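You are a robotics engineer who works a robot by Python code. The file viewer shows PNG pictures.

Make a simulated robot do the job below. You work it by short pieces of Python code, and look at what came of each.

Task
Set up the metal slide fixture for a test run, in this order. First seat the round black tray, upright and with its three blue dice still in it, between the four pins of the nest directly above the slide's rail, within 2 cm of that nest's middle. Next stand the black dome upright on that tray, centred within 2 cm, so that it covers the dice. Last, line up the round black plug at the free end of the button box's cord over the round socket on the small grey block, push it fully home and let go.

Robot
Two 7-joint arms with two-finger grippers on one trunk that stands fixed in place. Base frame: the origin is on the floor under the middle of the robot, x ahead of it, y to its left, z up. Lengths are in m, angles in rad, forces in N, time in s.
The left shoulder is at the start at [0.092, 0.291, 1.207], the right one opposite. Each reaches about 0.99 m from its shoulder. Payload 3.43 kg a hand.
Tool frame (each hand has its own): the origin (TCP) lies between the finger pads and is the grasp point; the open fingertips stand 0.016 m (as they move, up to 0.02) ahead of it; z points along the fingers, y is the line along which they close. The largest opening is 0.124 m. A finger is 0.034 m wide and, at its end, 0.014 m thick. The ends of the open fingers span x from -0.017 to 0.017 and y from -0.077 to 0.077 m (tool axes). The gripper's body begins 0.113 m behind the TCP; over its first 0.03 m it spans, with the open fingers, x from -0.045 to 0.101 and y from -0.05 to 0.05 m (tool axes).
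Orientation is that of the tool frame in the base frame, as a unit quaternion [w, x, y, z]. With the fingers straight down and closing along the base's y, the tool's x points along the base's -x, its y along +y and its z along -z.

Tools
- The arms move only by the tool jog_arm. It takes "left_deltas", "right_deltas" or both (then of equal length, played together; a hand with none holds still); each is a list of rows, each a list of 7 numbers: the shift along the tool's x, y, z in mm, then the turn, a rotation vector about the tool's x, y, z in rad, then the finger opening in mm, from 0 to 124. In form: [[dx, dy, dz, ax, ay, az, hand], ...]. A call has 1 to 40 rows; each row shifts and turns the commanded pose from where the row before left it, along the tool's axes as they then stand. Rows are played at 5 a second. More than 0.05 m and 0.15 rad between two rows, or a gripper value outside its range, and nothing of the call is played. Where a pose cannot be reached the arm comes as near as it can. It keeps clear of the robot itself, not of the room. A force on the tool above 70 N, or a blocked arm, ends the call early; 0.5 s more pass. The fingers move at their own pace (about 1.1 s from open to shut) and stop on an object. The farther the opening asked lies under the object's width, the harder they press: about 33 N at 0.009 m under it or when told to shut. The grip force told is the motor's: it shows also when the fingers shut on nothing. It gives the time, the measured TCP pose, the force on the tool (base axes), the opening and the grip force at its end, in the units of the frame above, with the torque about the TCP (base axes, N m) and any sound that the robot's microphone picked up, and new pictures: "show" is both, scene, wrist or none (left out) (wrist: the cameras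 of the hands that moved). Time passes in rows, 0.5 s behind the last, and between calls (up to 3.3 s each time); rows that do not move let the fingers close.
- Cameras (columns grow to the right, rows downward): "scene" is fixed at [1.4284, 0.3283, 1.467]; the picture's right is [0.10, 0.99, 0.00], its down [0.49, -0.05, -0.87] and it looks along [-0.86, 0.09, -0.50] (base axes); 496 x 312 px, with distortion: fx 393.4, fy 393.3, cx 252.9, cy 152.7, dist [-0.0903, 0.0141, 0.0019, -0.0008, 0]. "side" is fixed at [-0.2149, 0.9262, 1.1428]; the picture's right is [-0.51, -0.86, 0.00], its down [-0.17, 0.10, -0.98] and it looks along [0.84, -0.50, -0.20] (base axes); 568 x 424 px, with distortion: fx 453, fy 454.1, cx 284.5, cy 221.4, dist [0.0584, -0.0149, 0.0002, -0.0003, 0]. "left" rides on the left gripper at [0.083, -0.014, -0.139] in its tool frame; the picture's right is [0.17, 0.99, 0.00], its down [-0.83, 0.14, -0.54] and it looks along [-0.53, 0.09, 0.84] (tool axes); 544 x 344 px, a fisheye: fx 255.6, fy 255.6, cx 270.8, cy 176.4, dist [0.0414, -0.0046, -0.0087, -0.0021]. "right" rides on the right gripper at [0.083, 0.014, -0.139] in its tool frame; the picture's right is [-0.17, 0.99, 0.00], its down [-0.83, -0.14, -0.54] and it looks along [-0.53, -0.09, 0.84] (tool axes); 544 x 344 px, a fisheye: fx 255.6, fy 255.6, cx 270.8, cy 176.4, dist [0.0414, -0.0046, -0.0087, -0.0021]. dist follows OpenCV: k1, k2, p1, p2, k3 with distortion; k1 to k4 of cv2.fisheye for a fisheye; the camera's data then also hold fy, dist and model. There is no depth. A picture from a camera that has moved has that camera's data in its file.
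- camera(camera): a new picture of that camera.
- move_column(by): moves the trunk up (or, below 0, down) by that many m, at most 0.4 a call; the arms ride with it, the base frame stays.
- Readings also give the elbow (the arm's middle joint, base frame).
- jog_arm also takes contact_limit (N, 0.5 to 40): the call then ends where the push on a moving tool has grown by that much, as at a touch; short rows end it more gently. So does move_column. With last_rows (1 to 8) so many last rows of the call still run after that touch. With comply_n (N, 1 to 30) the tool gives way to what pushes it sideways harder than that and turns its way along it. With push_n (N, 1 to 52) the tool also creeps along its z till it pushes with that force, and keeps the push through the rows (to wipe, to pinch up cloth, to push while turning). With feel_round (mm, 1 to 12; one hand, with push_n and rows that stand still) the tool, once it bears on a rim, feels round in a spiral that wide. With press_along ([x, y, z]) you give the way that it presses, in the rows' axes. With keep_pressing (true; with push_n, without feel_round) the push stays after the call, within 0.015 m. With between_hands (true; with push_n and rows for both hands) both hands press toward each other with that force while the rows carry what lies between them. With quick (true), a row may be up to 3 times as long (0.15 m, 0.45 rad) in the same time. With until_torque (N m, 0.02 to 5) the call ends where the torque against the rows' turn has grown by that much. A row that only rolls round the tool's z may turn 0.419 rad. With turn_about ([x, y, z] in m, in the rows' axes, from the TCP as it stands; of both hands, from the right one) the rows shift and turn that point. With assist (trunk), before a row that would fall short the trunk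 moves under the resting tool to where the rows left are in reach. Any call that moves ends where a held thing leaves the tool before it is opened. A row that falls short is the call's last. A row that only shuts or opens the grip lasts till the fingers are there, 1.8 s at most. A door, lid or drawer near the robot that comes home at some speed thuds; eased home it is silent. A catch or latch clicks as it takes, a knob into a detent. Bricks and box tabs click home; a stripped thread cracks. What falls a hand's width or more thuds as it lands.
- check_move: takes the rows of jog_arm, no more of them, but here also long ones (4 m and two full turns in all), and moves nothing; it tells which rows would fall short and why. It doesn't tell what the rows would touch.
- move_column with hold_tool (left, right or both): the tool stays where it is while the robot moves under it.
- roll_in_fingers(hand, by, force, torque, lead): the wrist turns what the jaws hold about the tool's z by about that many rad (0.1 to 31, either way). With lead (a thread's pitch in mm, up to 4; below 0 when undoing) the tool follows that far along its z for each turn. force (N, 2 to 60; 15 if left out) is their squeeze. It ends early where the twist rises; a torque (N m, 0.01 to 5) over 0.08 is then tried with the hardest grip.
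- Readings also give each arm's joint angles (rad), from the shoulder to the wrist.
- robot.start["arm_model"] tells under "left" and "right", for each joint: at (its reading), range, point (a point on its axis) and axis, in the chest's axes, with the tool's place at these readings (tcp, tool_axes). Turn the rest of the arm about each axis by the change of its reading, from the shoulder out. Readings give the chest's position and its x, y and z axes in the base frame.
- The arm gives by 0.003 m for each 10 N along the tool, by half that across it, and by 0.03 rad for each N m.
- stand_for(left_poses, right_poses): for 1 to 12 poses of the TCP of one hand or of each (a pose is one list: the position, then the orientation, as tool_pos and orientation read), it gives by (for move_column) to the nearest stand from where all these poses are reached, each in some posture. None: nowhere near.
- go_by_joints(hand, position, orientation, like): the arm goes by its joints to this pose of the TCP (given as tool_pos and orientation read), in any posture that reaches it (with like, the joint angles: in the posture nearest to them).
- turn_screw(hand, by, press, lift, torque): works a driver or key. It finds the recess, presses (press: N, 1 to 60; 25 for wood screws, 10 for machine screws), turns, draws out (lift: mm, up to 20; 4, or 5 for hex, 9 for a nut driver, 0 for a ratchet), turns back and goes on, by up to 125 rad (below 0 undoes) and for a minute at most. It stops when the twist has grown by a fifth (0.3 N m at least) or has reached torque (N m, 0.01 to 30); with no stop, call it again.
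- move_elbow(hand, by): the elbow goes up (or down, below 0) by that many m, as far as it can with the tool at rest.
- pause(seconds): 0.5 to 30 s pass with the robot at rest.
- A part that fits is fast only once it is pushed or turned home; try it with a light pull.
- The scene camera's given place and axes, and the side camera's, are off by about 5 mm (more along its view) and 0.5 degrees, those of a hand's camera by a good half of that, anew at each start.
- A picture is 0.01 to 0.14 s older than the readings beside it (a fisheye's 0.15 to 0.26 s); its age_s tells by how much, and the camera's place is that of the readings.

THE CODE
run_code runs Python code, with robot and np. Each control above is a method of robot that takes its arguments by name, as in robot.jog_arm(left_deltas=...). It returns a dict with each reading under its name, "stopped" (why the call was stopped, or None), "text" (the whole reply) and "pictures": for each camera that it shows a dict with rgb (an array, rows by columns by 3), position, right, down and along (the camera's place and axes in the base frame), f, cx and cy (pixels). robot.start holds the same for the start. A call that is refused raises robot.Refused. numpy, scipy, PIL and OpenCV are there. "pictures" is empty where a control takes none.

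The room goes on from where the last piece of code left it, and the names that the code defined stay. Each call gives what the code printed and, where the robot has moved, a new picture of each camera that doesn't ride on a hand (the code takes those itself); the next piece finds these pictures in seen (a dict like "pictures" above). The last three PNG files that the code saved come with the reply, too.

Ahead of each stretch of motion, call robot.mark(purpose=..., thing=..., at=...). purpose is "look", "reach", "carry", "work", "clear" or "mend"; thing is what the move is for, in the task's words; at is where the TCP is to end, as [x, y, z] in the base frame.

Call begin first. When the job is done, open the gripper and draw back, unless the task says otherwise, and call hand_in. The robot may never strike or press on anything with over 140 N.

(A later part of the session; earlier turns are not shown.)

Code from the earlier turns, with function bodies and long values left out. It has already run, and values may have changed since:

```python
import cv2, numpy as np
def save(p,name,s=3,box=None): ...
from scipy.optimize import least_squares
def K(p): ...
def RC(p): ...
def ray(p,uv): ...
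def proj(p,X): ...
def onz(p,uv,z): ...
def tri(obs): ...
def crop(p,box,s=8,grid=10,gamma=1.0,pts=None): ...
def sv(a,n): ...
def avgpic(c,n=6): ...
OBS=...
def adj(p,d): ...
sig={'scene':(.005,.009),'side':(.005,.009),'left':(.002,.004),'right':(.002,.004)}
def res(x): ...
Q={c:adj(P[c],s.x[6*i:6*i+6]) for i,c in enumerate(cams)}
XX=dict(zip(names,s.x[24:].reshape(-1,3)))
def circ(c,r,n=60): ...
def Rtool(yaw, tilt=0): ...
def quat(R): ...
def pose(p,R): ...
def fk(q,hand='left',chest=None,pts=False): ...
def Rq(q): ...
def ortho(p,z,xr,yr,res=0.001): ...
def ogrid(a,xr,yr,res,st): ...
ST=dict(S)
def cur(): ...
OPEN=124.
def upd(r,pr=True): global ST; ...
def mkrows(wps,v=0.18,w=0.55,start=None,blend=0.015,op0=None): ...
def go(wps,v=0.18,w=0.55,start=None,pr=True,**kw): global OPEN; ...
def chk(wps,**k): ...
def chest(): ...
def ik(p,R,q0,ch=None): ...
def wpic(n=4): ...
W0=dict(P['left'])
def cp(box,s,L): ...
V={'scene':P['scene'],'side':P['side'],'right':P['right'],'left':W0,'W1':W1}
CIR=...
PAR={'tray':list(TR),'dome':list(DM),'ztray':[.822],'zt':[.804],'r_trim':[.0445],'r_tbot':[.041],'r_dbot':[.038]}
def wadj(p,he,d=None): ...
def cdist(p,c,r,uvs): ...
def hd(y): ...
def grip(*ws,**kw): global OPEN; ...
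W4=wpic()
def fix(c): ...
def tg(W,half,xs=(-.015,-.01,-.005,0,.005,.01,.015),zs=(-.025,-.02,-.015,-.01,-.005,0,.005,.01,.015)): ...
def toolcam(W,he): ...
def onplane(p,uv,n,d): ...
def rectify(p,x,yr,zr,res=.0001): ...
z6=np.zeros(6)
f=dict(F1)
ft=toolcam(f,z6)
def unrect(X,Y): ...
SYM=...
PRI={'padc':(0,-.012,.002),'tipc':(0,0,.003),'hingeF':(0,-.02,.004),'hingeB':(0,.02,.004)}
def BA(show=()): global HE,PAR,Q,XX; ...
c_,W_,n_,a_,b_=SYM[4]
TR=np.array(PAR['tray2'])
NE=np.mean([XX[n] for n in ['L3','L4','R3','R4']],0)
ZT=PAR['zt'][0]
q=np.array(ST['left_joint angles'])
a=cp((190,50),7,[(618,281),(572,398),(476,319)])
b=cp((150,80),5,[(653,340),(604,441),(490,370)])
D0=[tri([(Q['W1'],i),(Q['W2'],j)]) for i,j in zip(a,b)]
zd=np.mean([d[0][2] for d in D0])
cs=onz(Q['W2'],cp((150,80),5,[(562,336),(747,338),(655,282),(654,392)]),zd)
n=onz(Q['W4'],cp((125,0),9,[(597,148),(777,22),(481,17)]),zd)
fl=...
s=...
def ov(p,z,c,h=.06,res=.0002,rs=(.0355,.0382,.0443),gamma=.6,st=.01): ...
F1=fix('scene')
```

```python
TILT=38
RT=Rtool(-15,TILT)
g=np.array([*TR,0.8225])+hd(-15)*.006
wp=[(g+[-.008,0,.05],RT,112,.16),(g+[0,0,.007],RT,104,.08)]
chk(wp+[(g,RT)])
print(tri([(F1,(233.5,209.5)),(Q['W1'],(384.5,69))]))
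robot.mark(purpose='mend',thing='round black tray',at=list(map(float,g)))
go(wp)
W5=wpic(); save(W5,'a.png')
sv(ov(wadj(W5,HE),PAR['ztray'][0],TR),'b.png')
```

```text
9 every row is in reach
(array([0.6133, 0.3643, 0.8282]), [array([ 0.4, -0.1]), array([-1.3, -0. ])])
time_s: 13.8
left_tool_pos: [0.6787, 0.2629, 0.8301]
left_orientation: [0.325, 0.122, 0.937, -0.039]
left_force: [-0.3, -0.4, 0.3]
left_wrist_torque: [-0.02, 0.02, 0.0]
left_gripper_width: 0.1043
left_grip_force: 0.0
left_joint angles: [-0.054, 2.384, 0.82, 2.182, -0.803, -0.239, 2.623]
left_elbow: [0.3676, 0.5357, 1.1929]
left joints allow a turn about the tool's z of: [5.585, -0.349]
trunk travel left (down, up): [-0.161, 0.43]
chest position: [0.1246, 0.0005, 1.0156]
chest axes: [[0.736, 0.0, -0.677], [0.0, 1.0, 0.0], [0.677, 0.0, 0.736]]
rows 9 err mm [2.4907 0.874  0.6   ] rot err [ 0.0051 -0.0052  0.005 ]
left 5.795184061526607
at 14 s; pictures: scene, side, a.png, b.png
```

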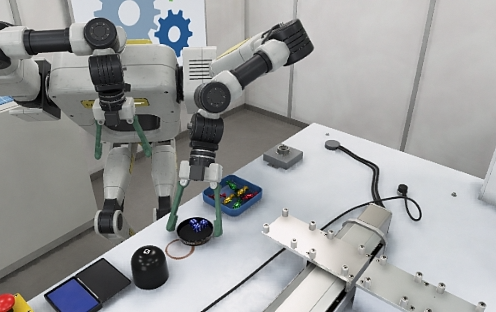

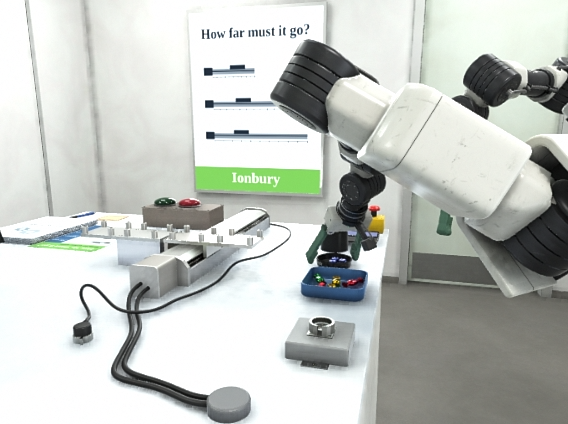

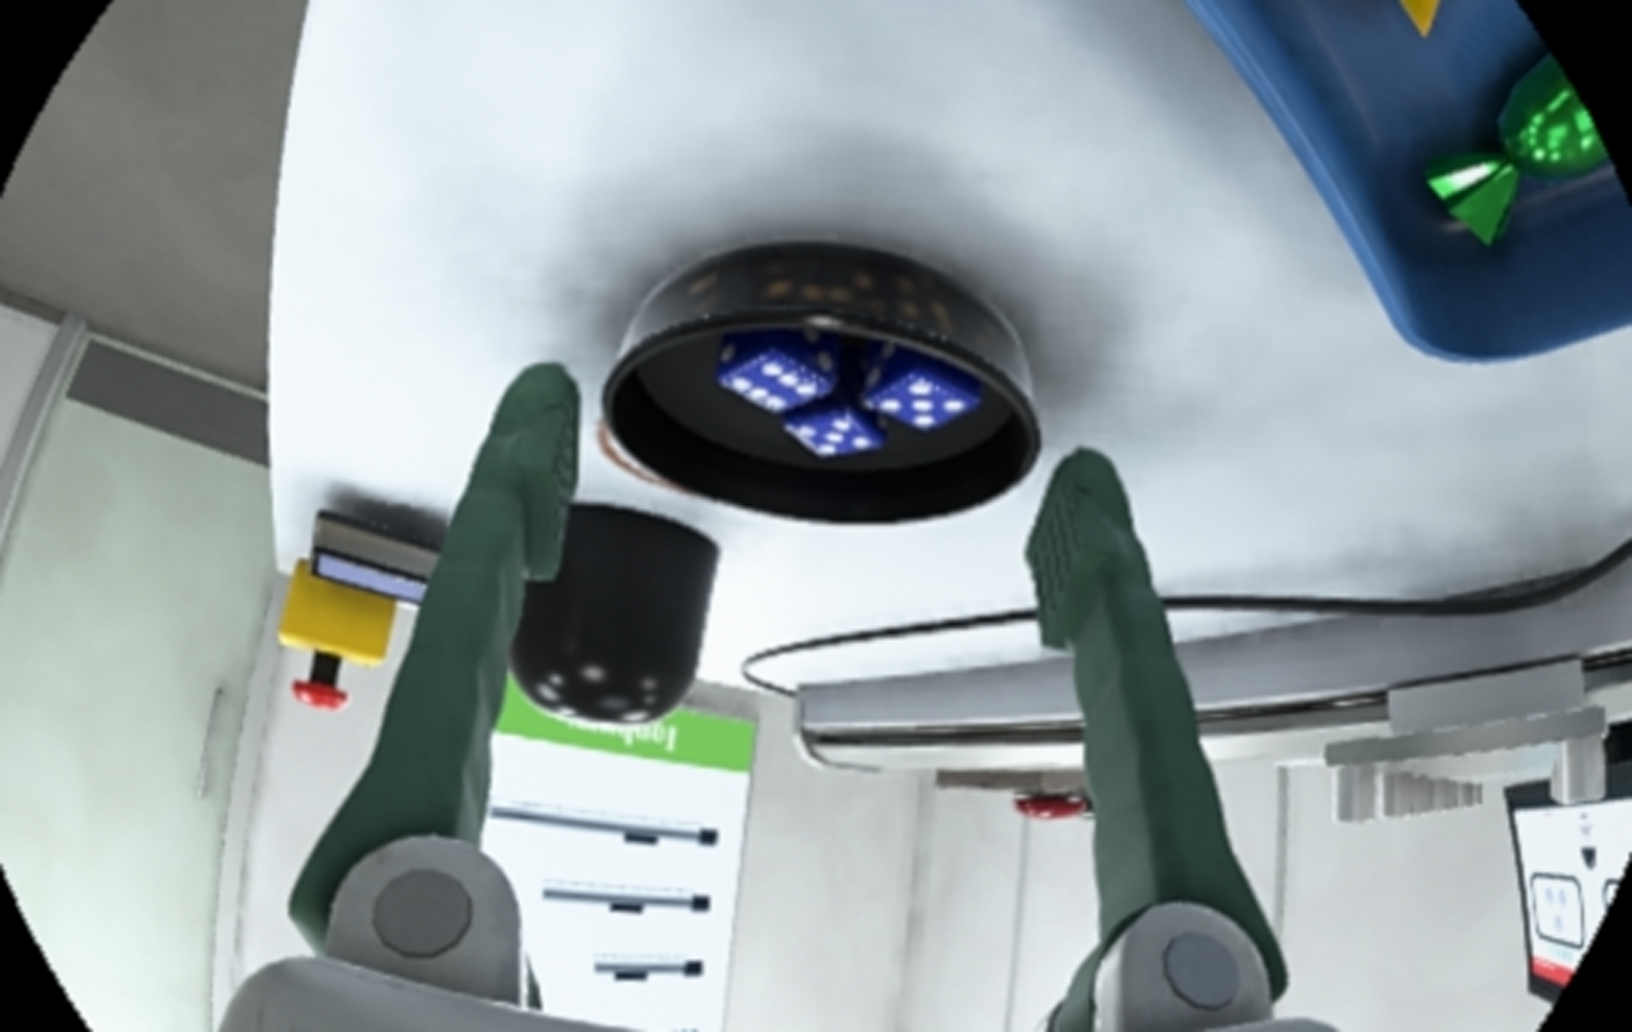

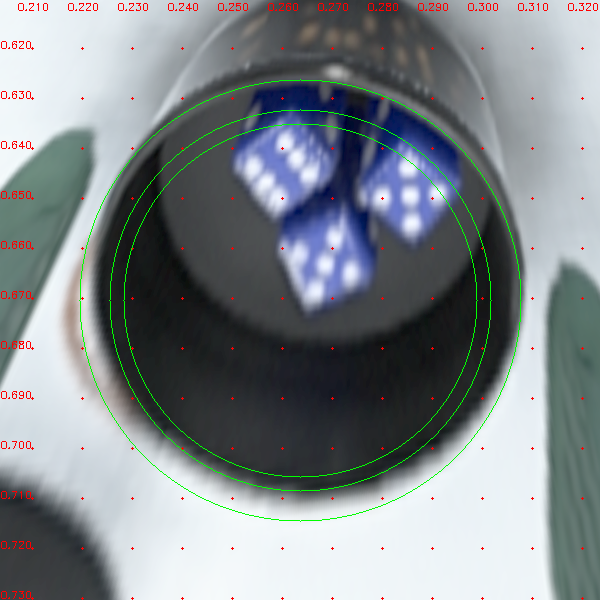

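```python
def rowsb(steps,op=None):
    p,R=cur(); return [[*map(float,R.T@np.array(s,float)*1000),0,0,0,float(OPEN if op is None else op)] for s in steps]
r=upd(robot.jog_arm(left_deltas=rowsb([[-.001,.0002,-.003],[-.001,.0002,-.0025]]+[[0,0,-.001]]*9+[[0,0,.0012]]),contact_limit=2.5,last_rows=1))
W6=wpic(); sv(crop(W6,(150,70,400,230),5,gamma=.7),'a.png')
```

```text
time_s: 16.2
left_tool_pos: [0.6752, 0.2639, 0.8227]
left_orientation: [0.325, 0.122, 0.937, -0.039]
left_force: [0.1, 0.2, 0.0]
left_wrist_torque: [0.0, 0.0, 0.0]
left_gripper_width: 0.1043
left_grip_force: 0.1
left_joint angles: [-0.063, 2.384, 0.815, 2.197, -0.798, -0.26, 2.628]
left_elbow: [0.3665, 0.5371, 1.1919]
left joints allow a turn about the tool's z of: [5.585, -0.349]
a touch in row 7; it went on from row 12
trunk travel left (down, up): [-0.161, 0.43]
chest position: [0.1245, 0.0005, 1.0156]
chest axes: [[0.7361, 0.0, -0.6769], [0.0, 1.0, 0.0], [0.6769, 0.0, 0.7361]]
left 1.1417773967997162
at 16 s; pictures: scene, side, a.png
```

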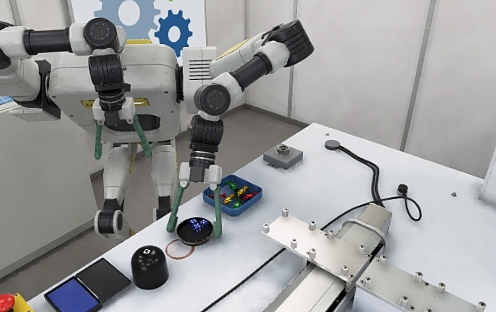

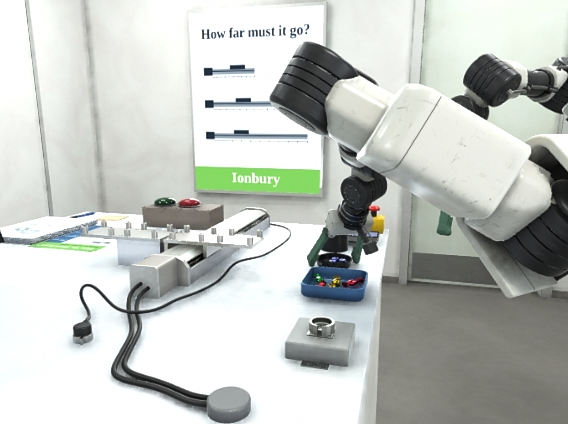

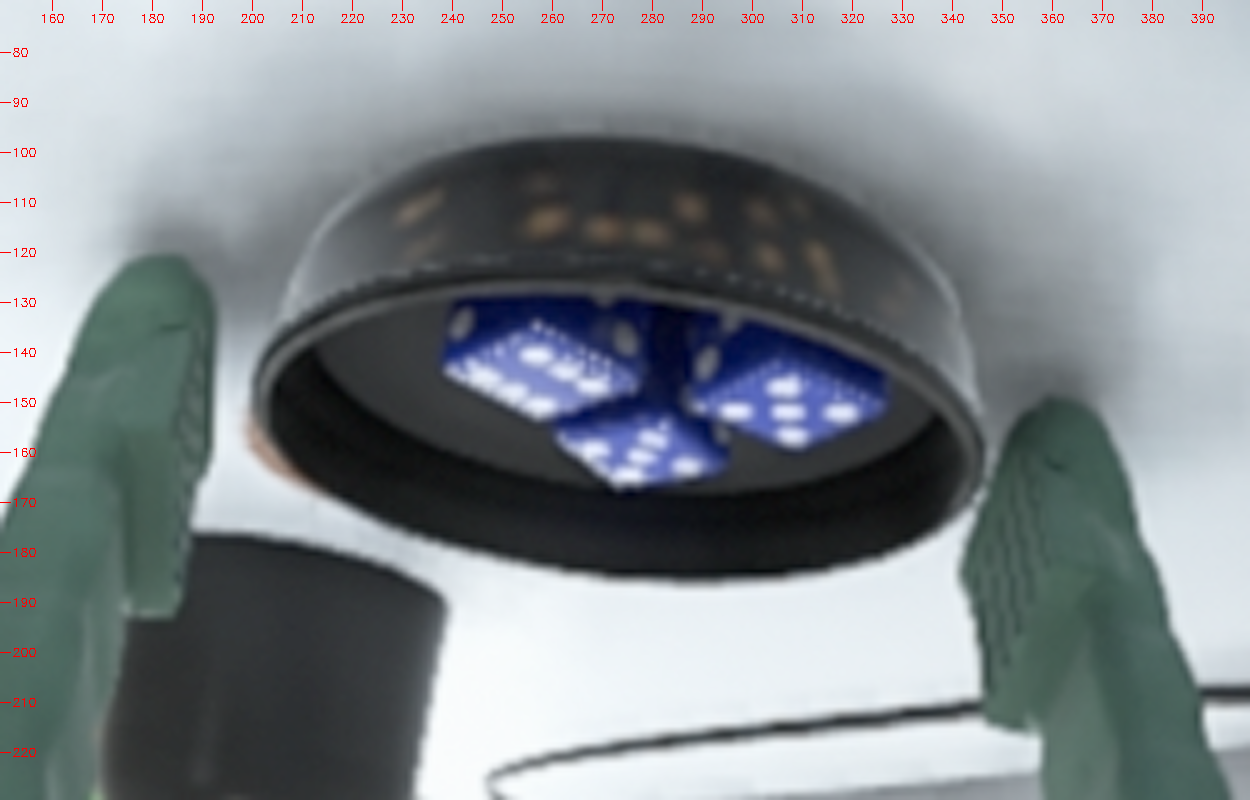

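```python
grip(92,84.5)
W7=wpic(); sv(np.vstack([crop(W6,(150,80,400,220),5,gamma=.7),crop(W7,(150,80,400,220),5,gamma=.7)]),'a.png')
FP=np.array(cp((150,70),5,[(545,222),(690,208),(420,207),(820,258),(537,355),(788,412),(640,457),(690,578),(450,545),(900,550),(256,410),(984,455)]),np.float32)
def flow(A,B,pts=FP):
    a=cv2.cvtColor(A['rgb'],cv2.COLOR_RGB2GRAY);b=cv2.cvtColor(B['rgb'],cv2.COLOR_RGB2GRAY)
    n,st,e=cv2.calcOpticalFlowPyrLK(a,b,pts.reshape(-1,1,2),None,winSize=(11,11),maxLevel=2)
    return (n[:,0]-pts).T.round(2)
print(flow(W6,W7))
```

```text
time_s: 17.3
left_tool_pos: [0.6751, 0.2639, 0.8227]
left_orientation: [0.325, 0.122, 0.937, -0.039]
left_force: [0.1, 0.5, -0.1]
left_mean force: [0.22, -0.07, 0.05]
left_wrist_torque: [-0.01, 0.0, 0.01]
left_gripper_width: 0.0895
left_grip_force: 13.3
left_joint angles: [-0.063, 2.384, 0.815, 2.197, -0.798, -0.26, 2.628]
left_elbow: [0.3665, 0.5371, 1.1919]
left joints allow a turn about the tool's z of: [5.585, -0.349]
trunk travel left (down, up): [-0.161, 0.43]
chest position: [0.1246, 0.0005, 1.0156]
chest axes: [[0.736, 0.0, -0.6769], [0.0, 1.0, 0.0], [0.6769, 0.0, 0.736]]
left 4.2678738221933585
[[ -0.82  -0.88   0.19  -1.2   -0.93  -1.04  -0.93  -3.93   1.    14.12 -32.9   -4.75]
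 [ -1.02  -1.18  -1.29  -1.34  -1.34  -1.34  -1.35  -1.34  -0.6   25.46  85.53  -8.52]]
at 17 s; pictures: scene, side, a.png
```

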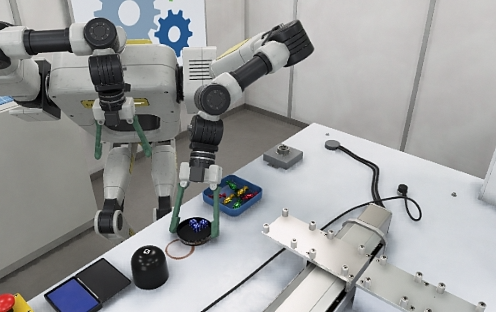

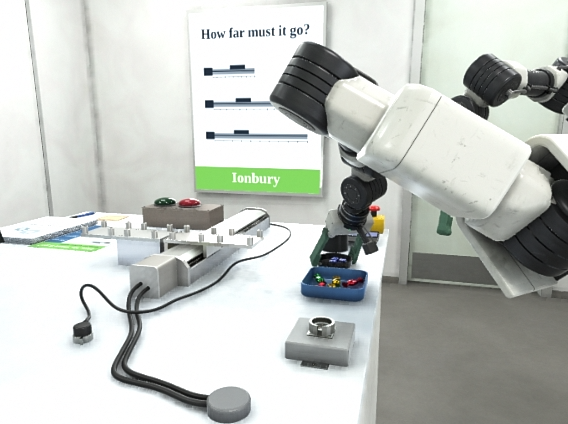

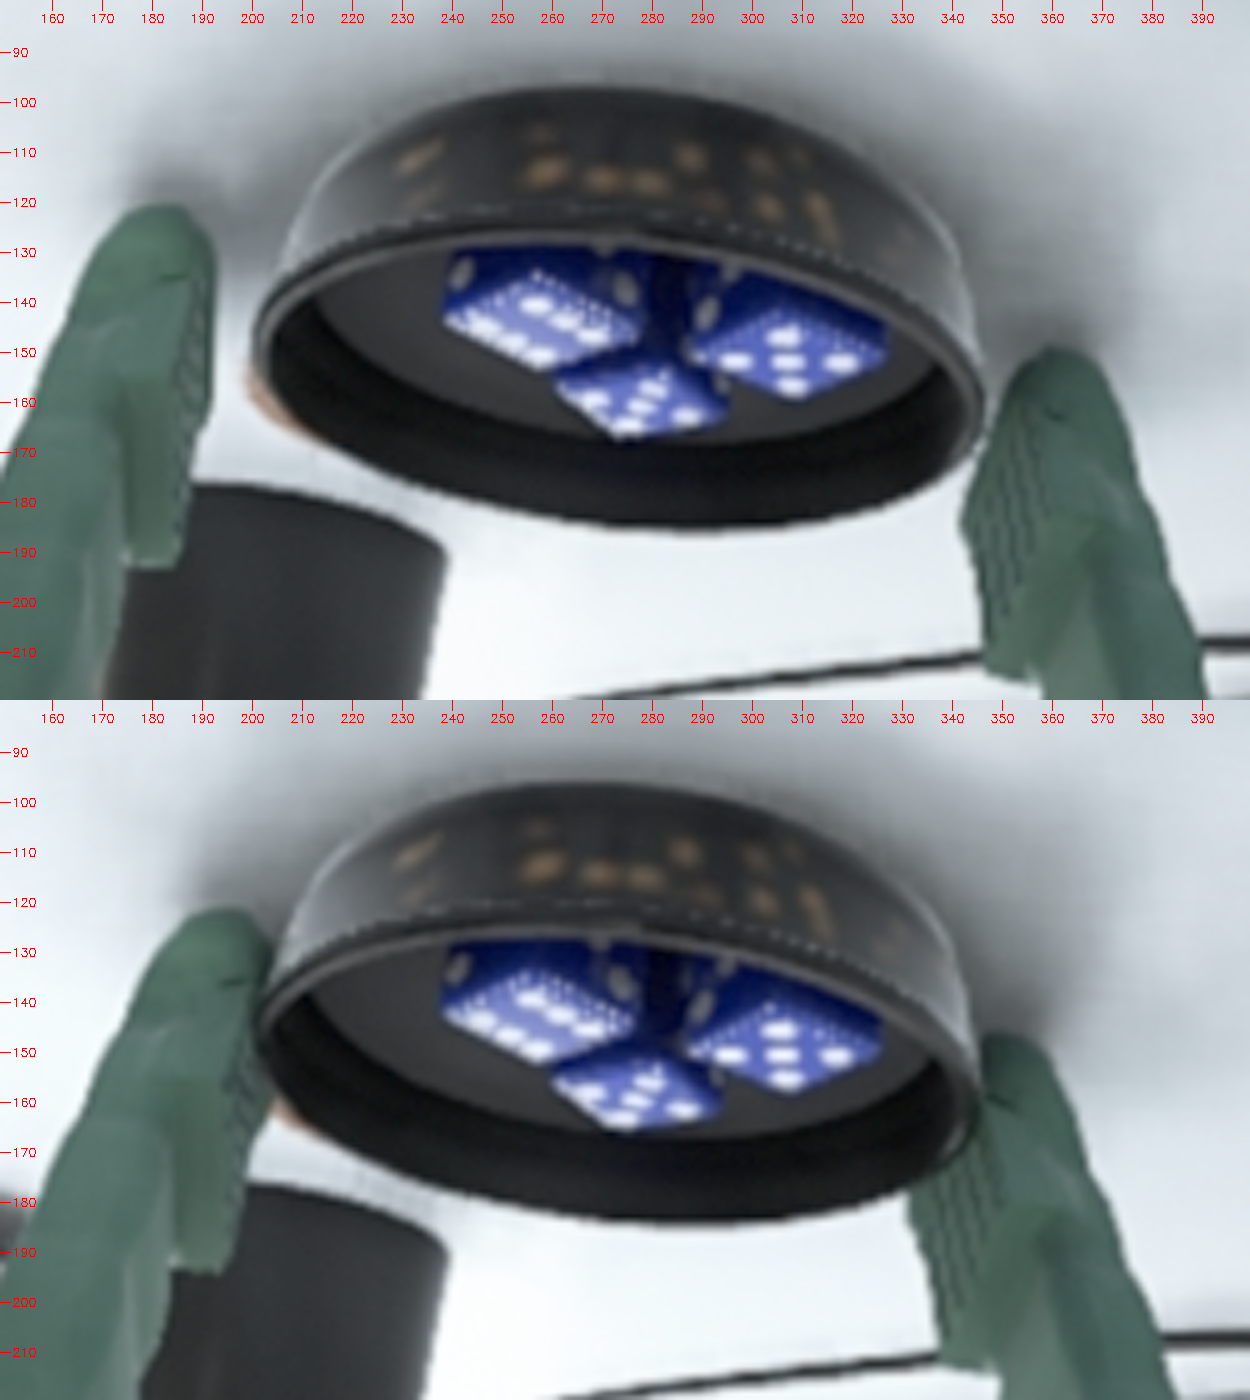

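```python
gT,_=cur()
r=upd(robot.jog_arm(left_deltas=rowsb([[0,0,.002],[0,0,.003],[0,0,0]])))
W8=wpic(); sv(np.vstack([crop(W7,(150,80,400,220),5,gamma=.7),crop(W8,(150,80,400,220),5,gamma=.7)]),'a.png')
FP=FP[:9]; print(flow(W7,W8,FP))
```

```text
time_s: 18.0
left_tool_pos: [0.6749, 0.2611, 0.8267]
left_orientation: [0.324, 0.123, 0.937, -0.04]
left_force: [-1.3, -0.7, -1.0]
left_wrist_torque: [0.01, -0.01, 0.03]
left_gripper_width: 0.0895
left_grip_force: 13.2
left_joint angles: [-0.054, 2.384, 0.817, 2.194, -0.801, -0.248, 2.63]
left_elbow: [0.3623, 0.5389, 1.1941]
left joints allow a turn about the tool's z of: [5.585, -0.349]
trunk travel left (down, up): [-0.161, 0.43]
chest position: [0.1245, 0.0005, 1.0157]
chest axes: [[0.7361, 0.0, -0.6769], [0.0, 1.0, 0.0], [0.6769, 0.0, 0.7361]]
left 2.386042843277081
[[-0.02  0.19  0.64 -0.15 -0.03  0.   -0.   -0.1   1.39]
 [-0.05 -0.14 -0.47 -0.33  0.01 -0.01 -0.02  0.04  0.14]]
at 18 s; pictures: scene, side, a.png
```

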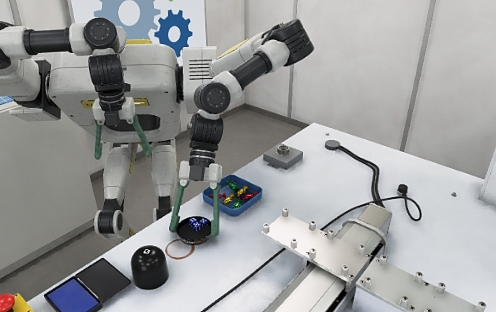

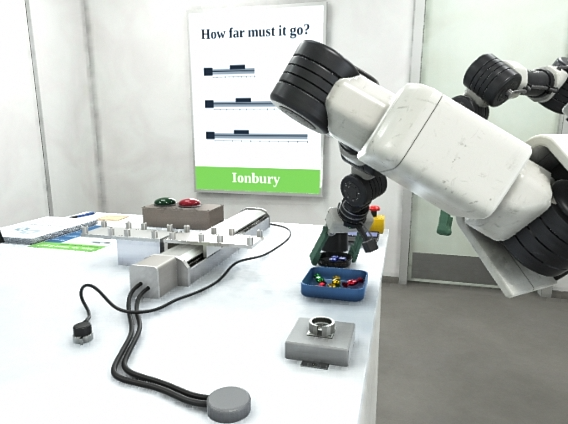

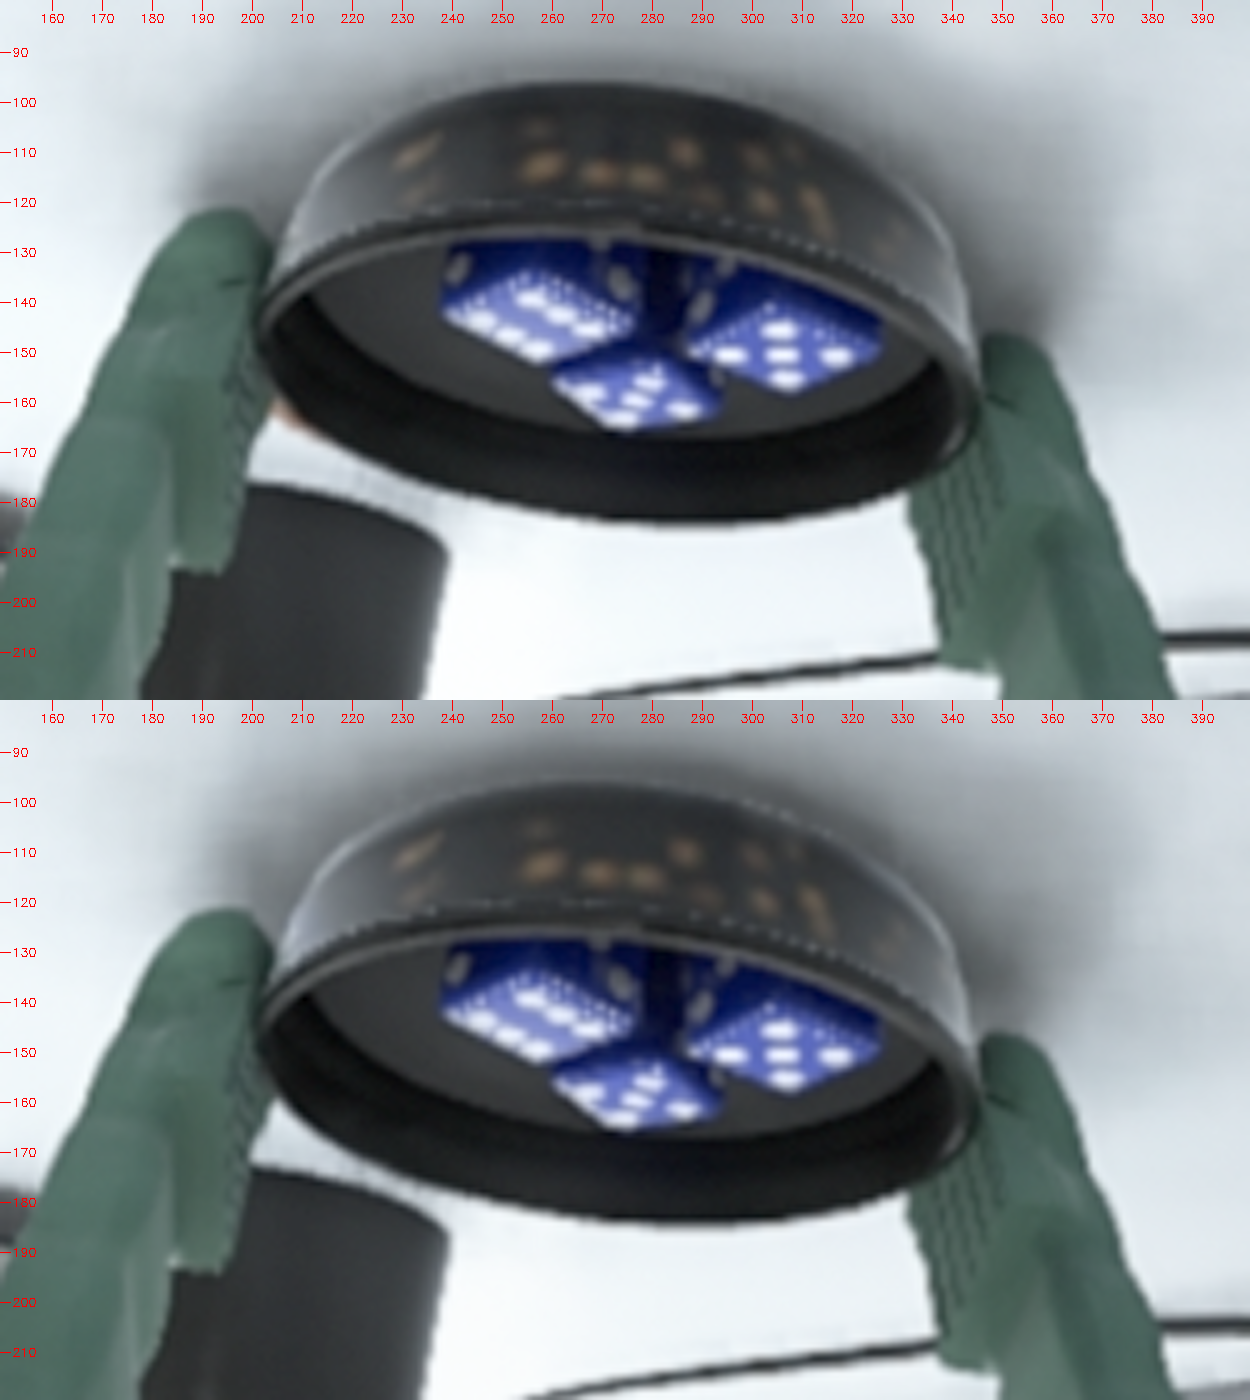

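```python
robot.mark(purpose='carry',thing='round black tray',at=[float(NE[0]),float(NE[1]),0.899])
p,R=cur()
go([(p+[.004,.008,.04],RT)],v=.05)
W9=wpic(); print(flow(W8,W9,FP)); sv(crop(W9,(150,80,400,220),5,gamma=.7),'a.png')
RN=Rtool(43,TILT)
wp=[([.705,.345,.936],Rtool(3,TILT),None,.10),(np.array([*NE[:2],.930])+hd(43)*.007,RN,None,.12)]
chk(wp,w=.35)
```

```text
time_s: 19.8
left_tool_pos: [0.6801, 0.2698, 0.8679]
left_orientation: [0.32, 0.122, 0.938, -0.044]
left_force: [-0.8, -0.5, -0.4]
left_wrist_torque: [0.0, 0.01, -0.02]
left_gripper_width: 0.0895
left_grip_force: 12.7
left_joint angles: [0.031, 2.363, 0.834, 2.157, -0.84, -0.124, 2.615]
left_elbow: [0.3463, 0.5451, 1.2096]
left joints allow a turn about the tool's z of: [5.585, -0.349]
trunk travel left (down, up): [-0.161, 0.43]
chest position: [0.1245, 0.0005, 1.0157]
chest axes: [[0.7361, 0.0, -0.6769], [0.0, 1.0, 0.0], [0.6769, 0.0, 0.7361]]
rows 7 err mm [1.2 0.7 1.2] rot err [-0.003   0.0061  0.0016]
left 2.60917183811471
[[ 0.    0.36  1.33 -9.67  0.03  0.    0.    5.83 -4.48]
 [-0.12 -0.04 -0.67  0.18  0.02 -0.01  0.01  2.26 -1.77]]
19 every row is in reach
at 20 s; pictures: scene, side, a.png
```

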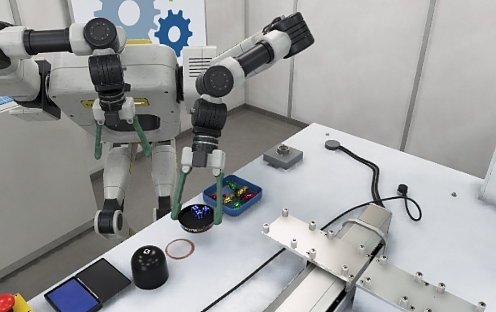

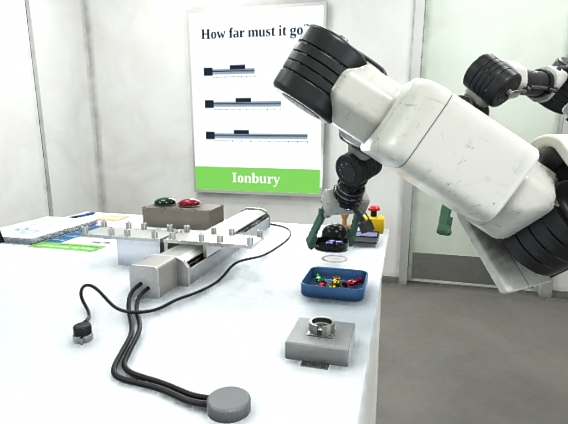

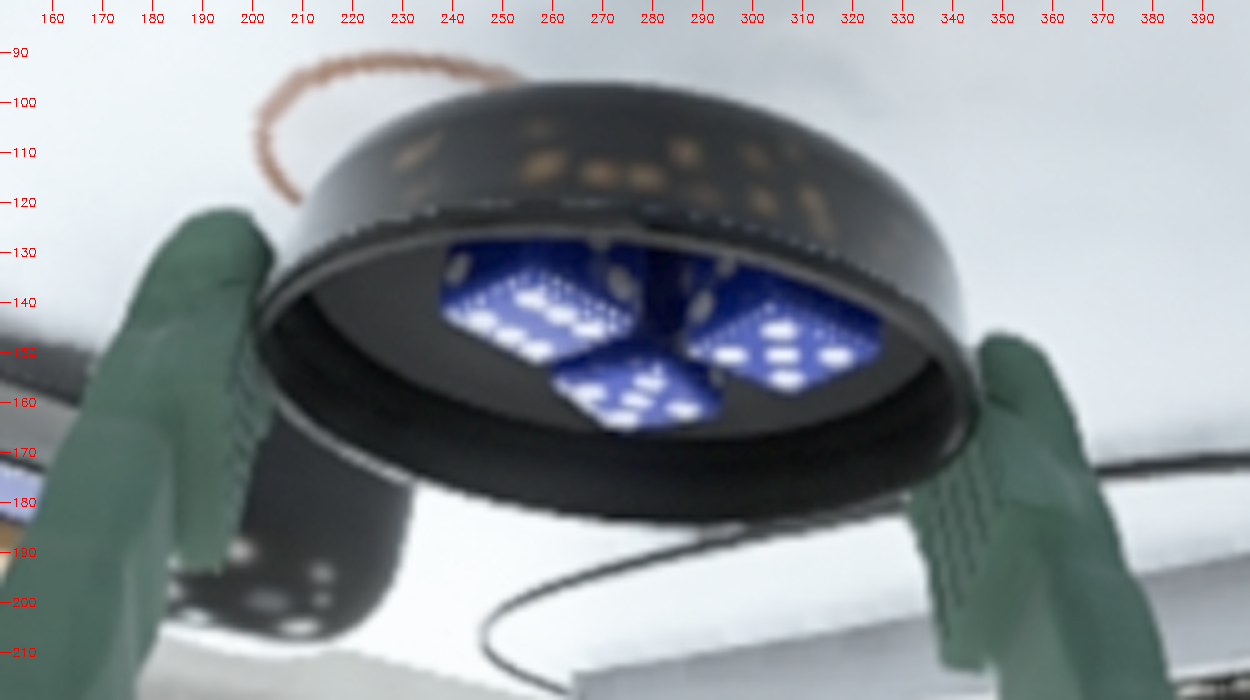

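```python
go(wp,w=.35)
W10=wpic(); print(flow(W9,W10,FP[4:7])); save(W10,'a.png')
F1=fix('scene');F2=fix('side')
sv(np.hstack([crop(F1,(290,195,390,290),8,gamma=.8),crop(F2,(150,175,260,270),8,gamma=.8)]),'b.png')
```

```text
time_s: 24.0
left_tool_pos: [0.8515, 0.5689, 0.9325]
left_orientation: [0.303, -0.345, 0.88, 0.12]
left_force: [-0.2, -0.1, -0.6]
left_wrist_torque: [0.02, -0.03, 0.01]
left_gripper_width: 0.0895
left_grip_force: 13.1
left_joint angles: [-0.26, 2.56, 0.923, 0.998, -1.251, -0.03, 2.669]
left_elbow: [0.4299, 0.4822, 1.1676]
left joints allow a turn about the tool's z of: [5.585, -0.349]
trunk travel left (down, up): [-0.161, 0.43]
chest position: [0.1245, 0.0004, 1.0162]
chest axes: [[0.7363, 0.0001, -0.6766], [0.0, 1.0, 0.0001], [0.6766, 0.0, 0.7363]]
rows 19 err mm [ 1.0913 -1.1221  2.5   ] rot err [ 0.0021  0.0009 -0.0025]
left 12.746021380647298
[[-0.3  -0.27 -0.22]
 [ 0.1   0.16  0.13]]
scene 1.0827631512752918
side 1.1018690830878881
at 24 s; pictures: scene, side, a.png, b.png
```

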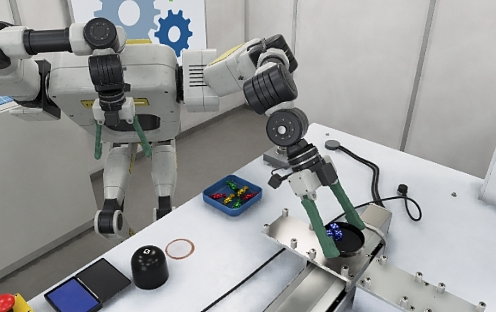

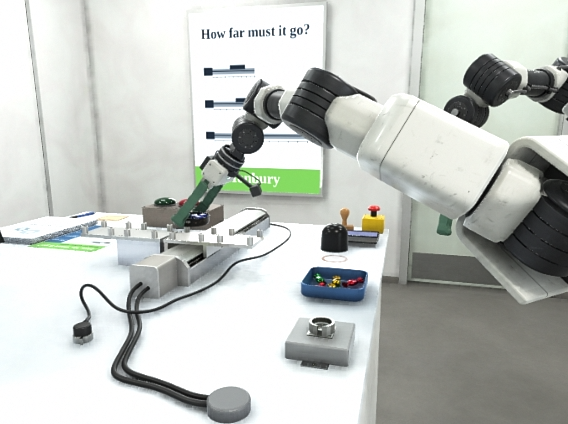

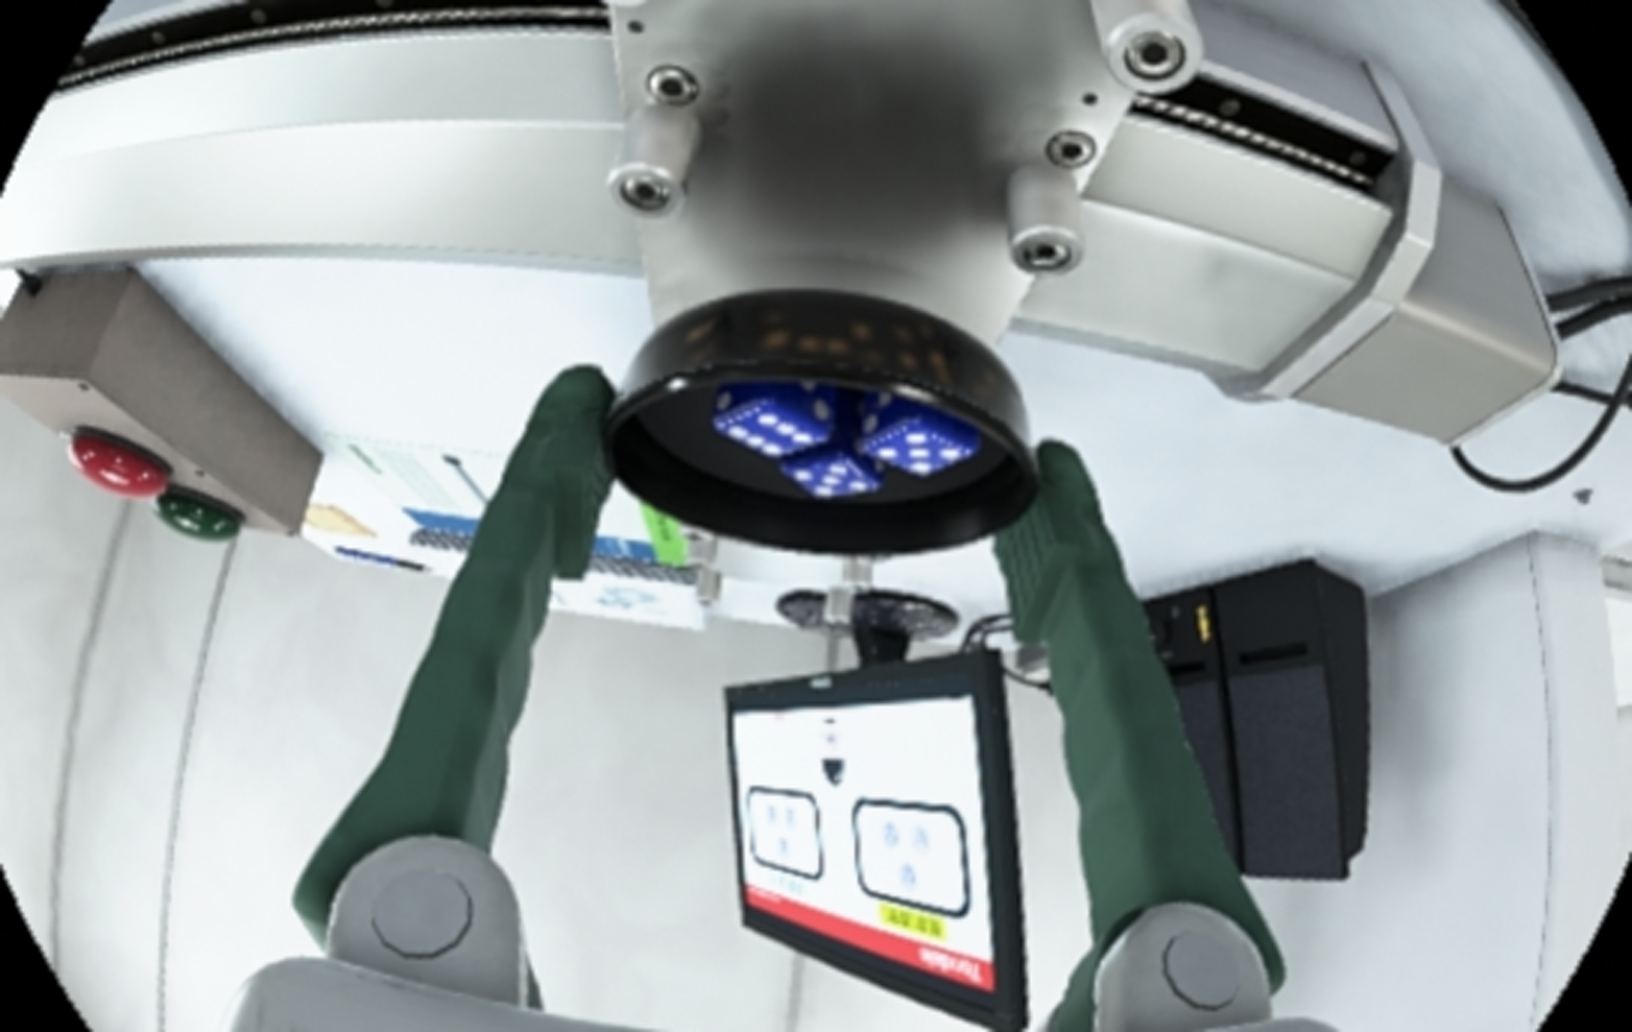

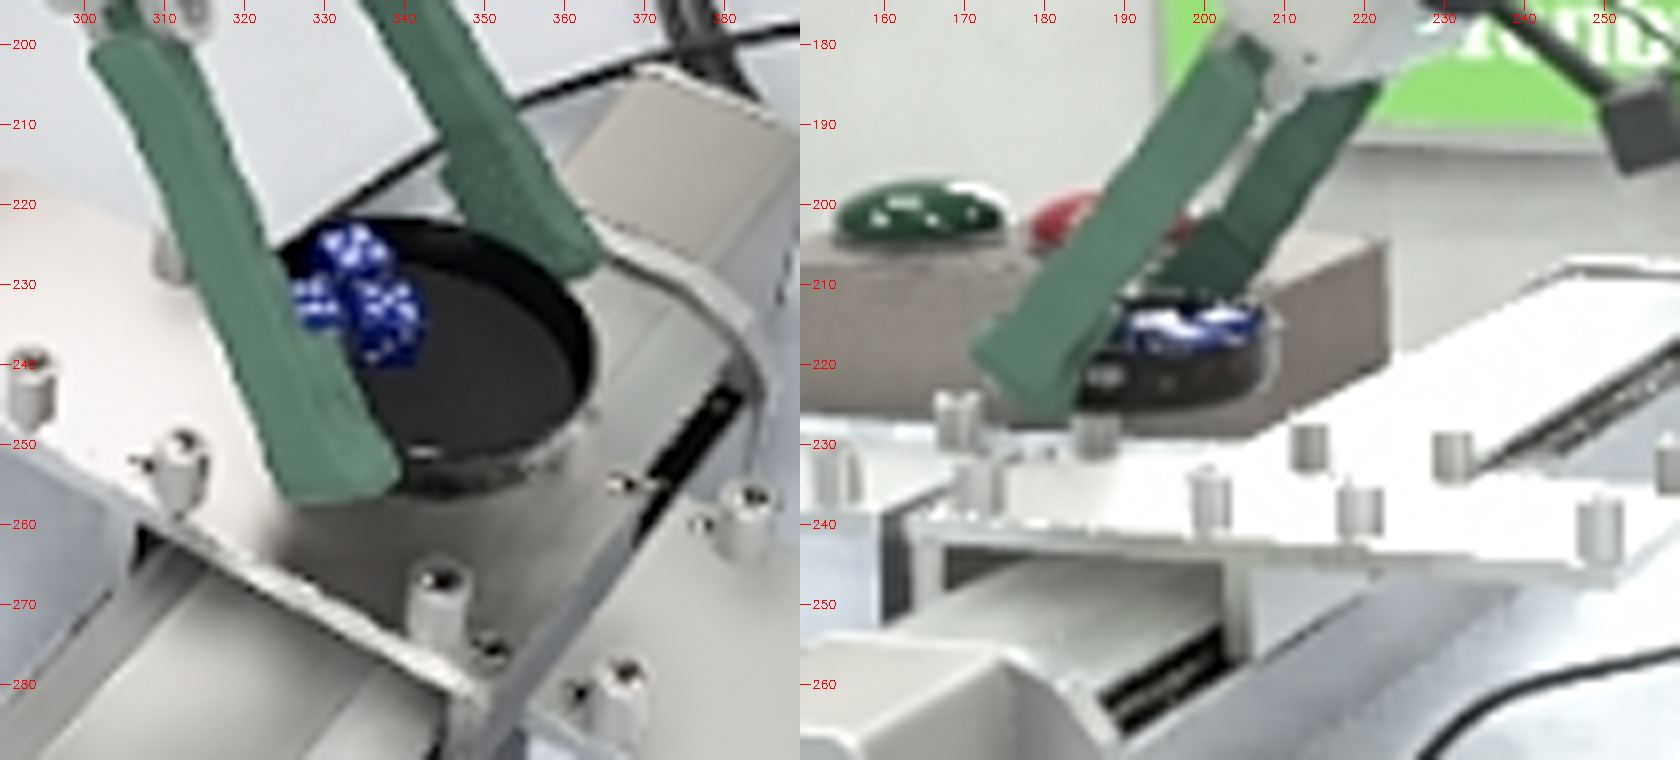

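```python
V['W10']=W10; V['W7']=W7
OBS['R3']['W10'],OBS['L3']['W10'],OBS['L2']['W10']=cp((0,0),3,[(646,189),(1042,251),(1153,53)])
OBS['s2']['W10']=cp((0,0),3,[(1583,496)])[0]
OBS['sR']={'W10':cp((0,0),3,[(672,85)])[0],'scene':cp((255,200),11,[(586,586)])[0]}
OBS['sL']={'W10':cp((0,0),3,[(1071,149)])[0],'scene':cp((255,200),11,[(777,379)])[0]}
CIR['trim2'][2]['W7']=cp((150,80),5,[(252,322),(300,408),(450,489),(690,523),(900,492),(979,400),(900,283),(760,221),(550,198),(400,215),(290,270)])
CIR['tbot2']=('tray2','zt',{'W7':cp((150,80),5,[(590,82),(450,104),(350,160),(750,105),(880,182)])}); PAR['r_tbot2']=[.039]
BA(['L2','L3','L4','R3','R4','sR','sL','s2'])
NE=np.mean([XX[n] for n in ['L3','L4','R3','R4']],0)
tt=W7['tR'].T@(np.array(PAR['tray2']+PAR['zt'])-W7['tp']); p,R=cur(); print('tray bottom now',p+R@tt,'nest',NE,'axis',R@W7['tR'].T@[0,0,1])
```

```text
cost 96.72875550978304 378 HE [-0.0017  0.0006  0.0015  0.002   0.0009 -0.0007]
['scene', 'side', 'right', 'left', 'W1', 'W2', 'W4', 'W10', 'W7']
[[-0.0008  0.0003 -0.0008  0.0018 -0.0007 -0.0001]
 [ 0.003   0.0012 -0.0027  0.0001  0.0044  0.0011]
 [-0.0024 -0.0003  0.0004 -0.0001  0.0007  0.0015]
 [-0.0003 -0.0001 -0.0004 -0.0006  0.0005  0.0006]
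 [ 0.0004 -0.0005 -0.0003 -0.0008  0.0003 -0.0005]
 [ 0.0002 -0.0004 -0.0003 -0.0001  0.0002 -0.0001]
 [-0.001   0.0002 -0.0003 -0.0002  0.0005  0.0001]
 [-0.0009  0.0015  0.001   0.0003 -0.      0.0001]
 [ 0.0002 -0.0006  0.0006 -0.0001 -0.     -0.0002]]
{'tray': array([0.6519, 0.2627]), 'dome': array([0.7967, 0.1692]), 'ztray': array([0.8203]), 'zt': array([0.8015]), 'r_trim': array([0.0443]), 'r_tbot': array([0.0389]), 'r_dbot': array([0.0382]), 'hingeB': array([ 0.0171,  0.0374, -0.1072]), 'hingeF': array([-0.0145,  0.0381, -0.1073]), 'padc': array([-0.012 ,  0.0405, -0.0222]), 'tipc': array([-0.0001,  0.0495,  0.0091]), 'tray2': array([0.6701, 0.2641]), 'r_trim2': array([0.0449]), 'r_tbot2': array([0.0384])}
[[-0.1  0.1  0.  -0.3]
 [-0.   0.4  0.  -0.4]
 [-0.2 -0.1 -0.2 -0.3]
 [-0.2  0.5 -0.3  0.1]
 [-0.9  0.1 -0.1 -0.5]
 [-0.1  0.3 -0.2 -0.3]]
L2 [0.7602 0.5314 0.8934] [array([-0.3,  0.5]), array([-0.2, -0.4]), array([-0.3, -0.1]), array([-0.4, -0.1]), array([-0. ,  0.2]), array([0.2, 0. ])]
L3 [0.7941 0.5646 0.8927] [array([-0.2,  0.3]), array([ 0.2, -0.2]), array([-0.1, -0.4]), array([-0.1,  0.7]), array([-0.6, -0.3]), array([0.3, 0.2])]
L4 [0.8453 0.6179 0.8926] [array([ 0.2, -0.1]), array([0.3, 0.2])]
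R3 [0.8451 0.5122 0.8929] [array([-0.3, -0. ]), array([0.7, 0.4]), array([ 0. , -0.2]), array([0.2, 0.1]), array([-0.2, -0.4]), array([-0. ,  0.3])]
R4 [0.8985 0.5647 0.8934] [array([-0. , -0.2]), array([0.3, 0.5]), array([0.3, 0.3]), array([0. , 0.1])]
sR [0.8359 0.5055 0.8762] [array([-0. , -0.1]), array([-0.4, -0.1])]
sL [0.7835 0.557  0.8772] [array([ 0. , -0.1]), array([-0.2, -0.1])]
s2 [0.5751 1.0108 0.8034] [array([ 0.1, -0.2]), array([ 0.3, -0.4]), array([-0.3, -0.1])]
tray bottom now [0.8487 0.5647 0.9113] nest [0.8458 0.5649 0.8929] axis [-0.0007  0.005   1.    ]
at 24 s; pictures: none, as the robot has not moved
```

```python
w=wadj(W10,HE)
for z in (.891,.892,.893):
    a=onz(w,[OBS[n]['W10'] for n in ('R3','L3','L2')],z); print(z,np.linalg.norm(a[0]-a[1]),np.linalg.norm(a[2]-a[1]),(a[0]+a[1])/2+hd(45)*.0373,np.degrees(np.arctan2(*(a[1]-a[0])[1::-1])))
tb=p+R@tt
pts=np.vstack([circ(tb+[0,0,.0188],.0445),circ(tb,.0387)])
sv(np.hstack([crop(F1,(305,210,380,280),11,gamma=.6,pts=proj(F1,np.vstack([pts,[XX[n] for n in ('R3','R4','L5')]]))),crop(F2,(160,185,230,255),11,gamma=.6,pts=proj(F2,np.vstack([pts,[XX[n] for n in ('R3','R4','L3','L4')]])))]),'b.png')
sv(crop(w,(180,0,400,200),5,gamma=.7,pts=proj(w,pts)),'a.png')
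```

```text
0.891 0.07343105535958719 0.047242320230314855 [0.8473 0.5636 0.891 ] 134.24138330180787
0.892 0.07267811132282309 0.046757909062231706 [0.8466 0.5628 0.892 ] 134.2413833018079
0.893 0.07192516728605901 0.04627349789414863 [0.8459 0.562  0.893 ] 134.24138330180782
at 24 s; pictures: b.png, a.png
```

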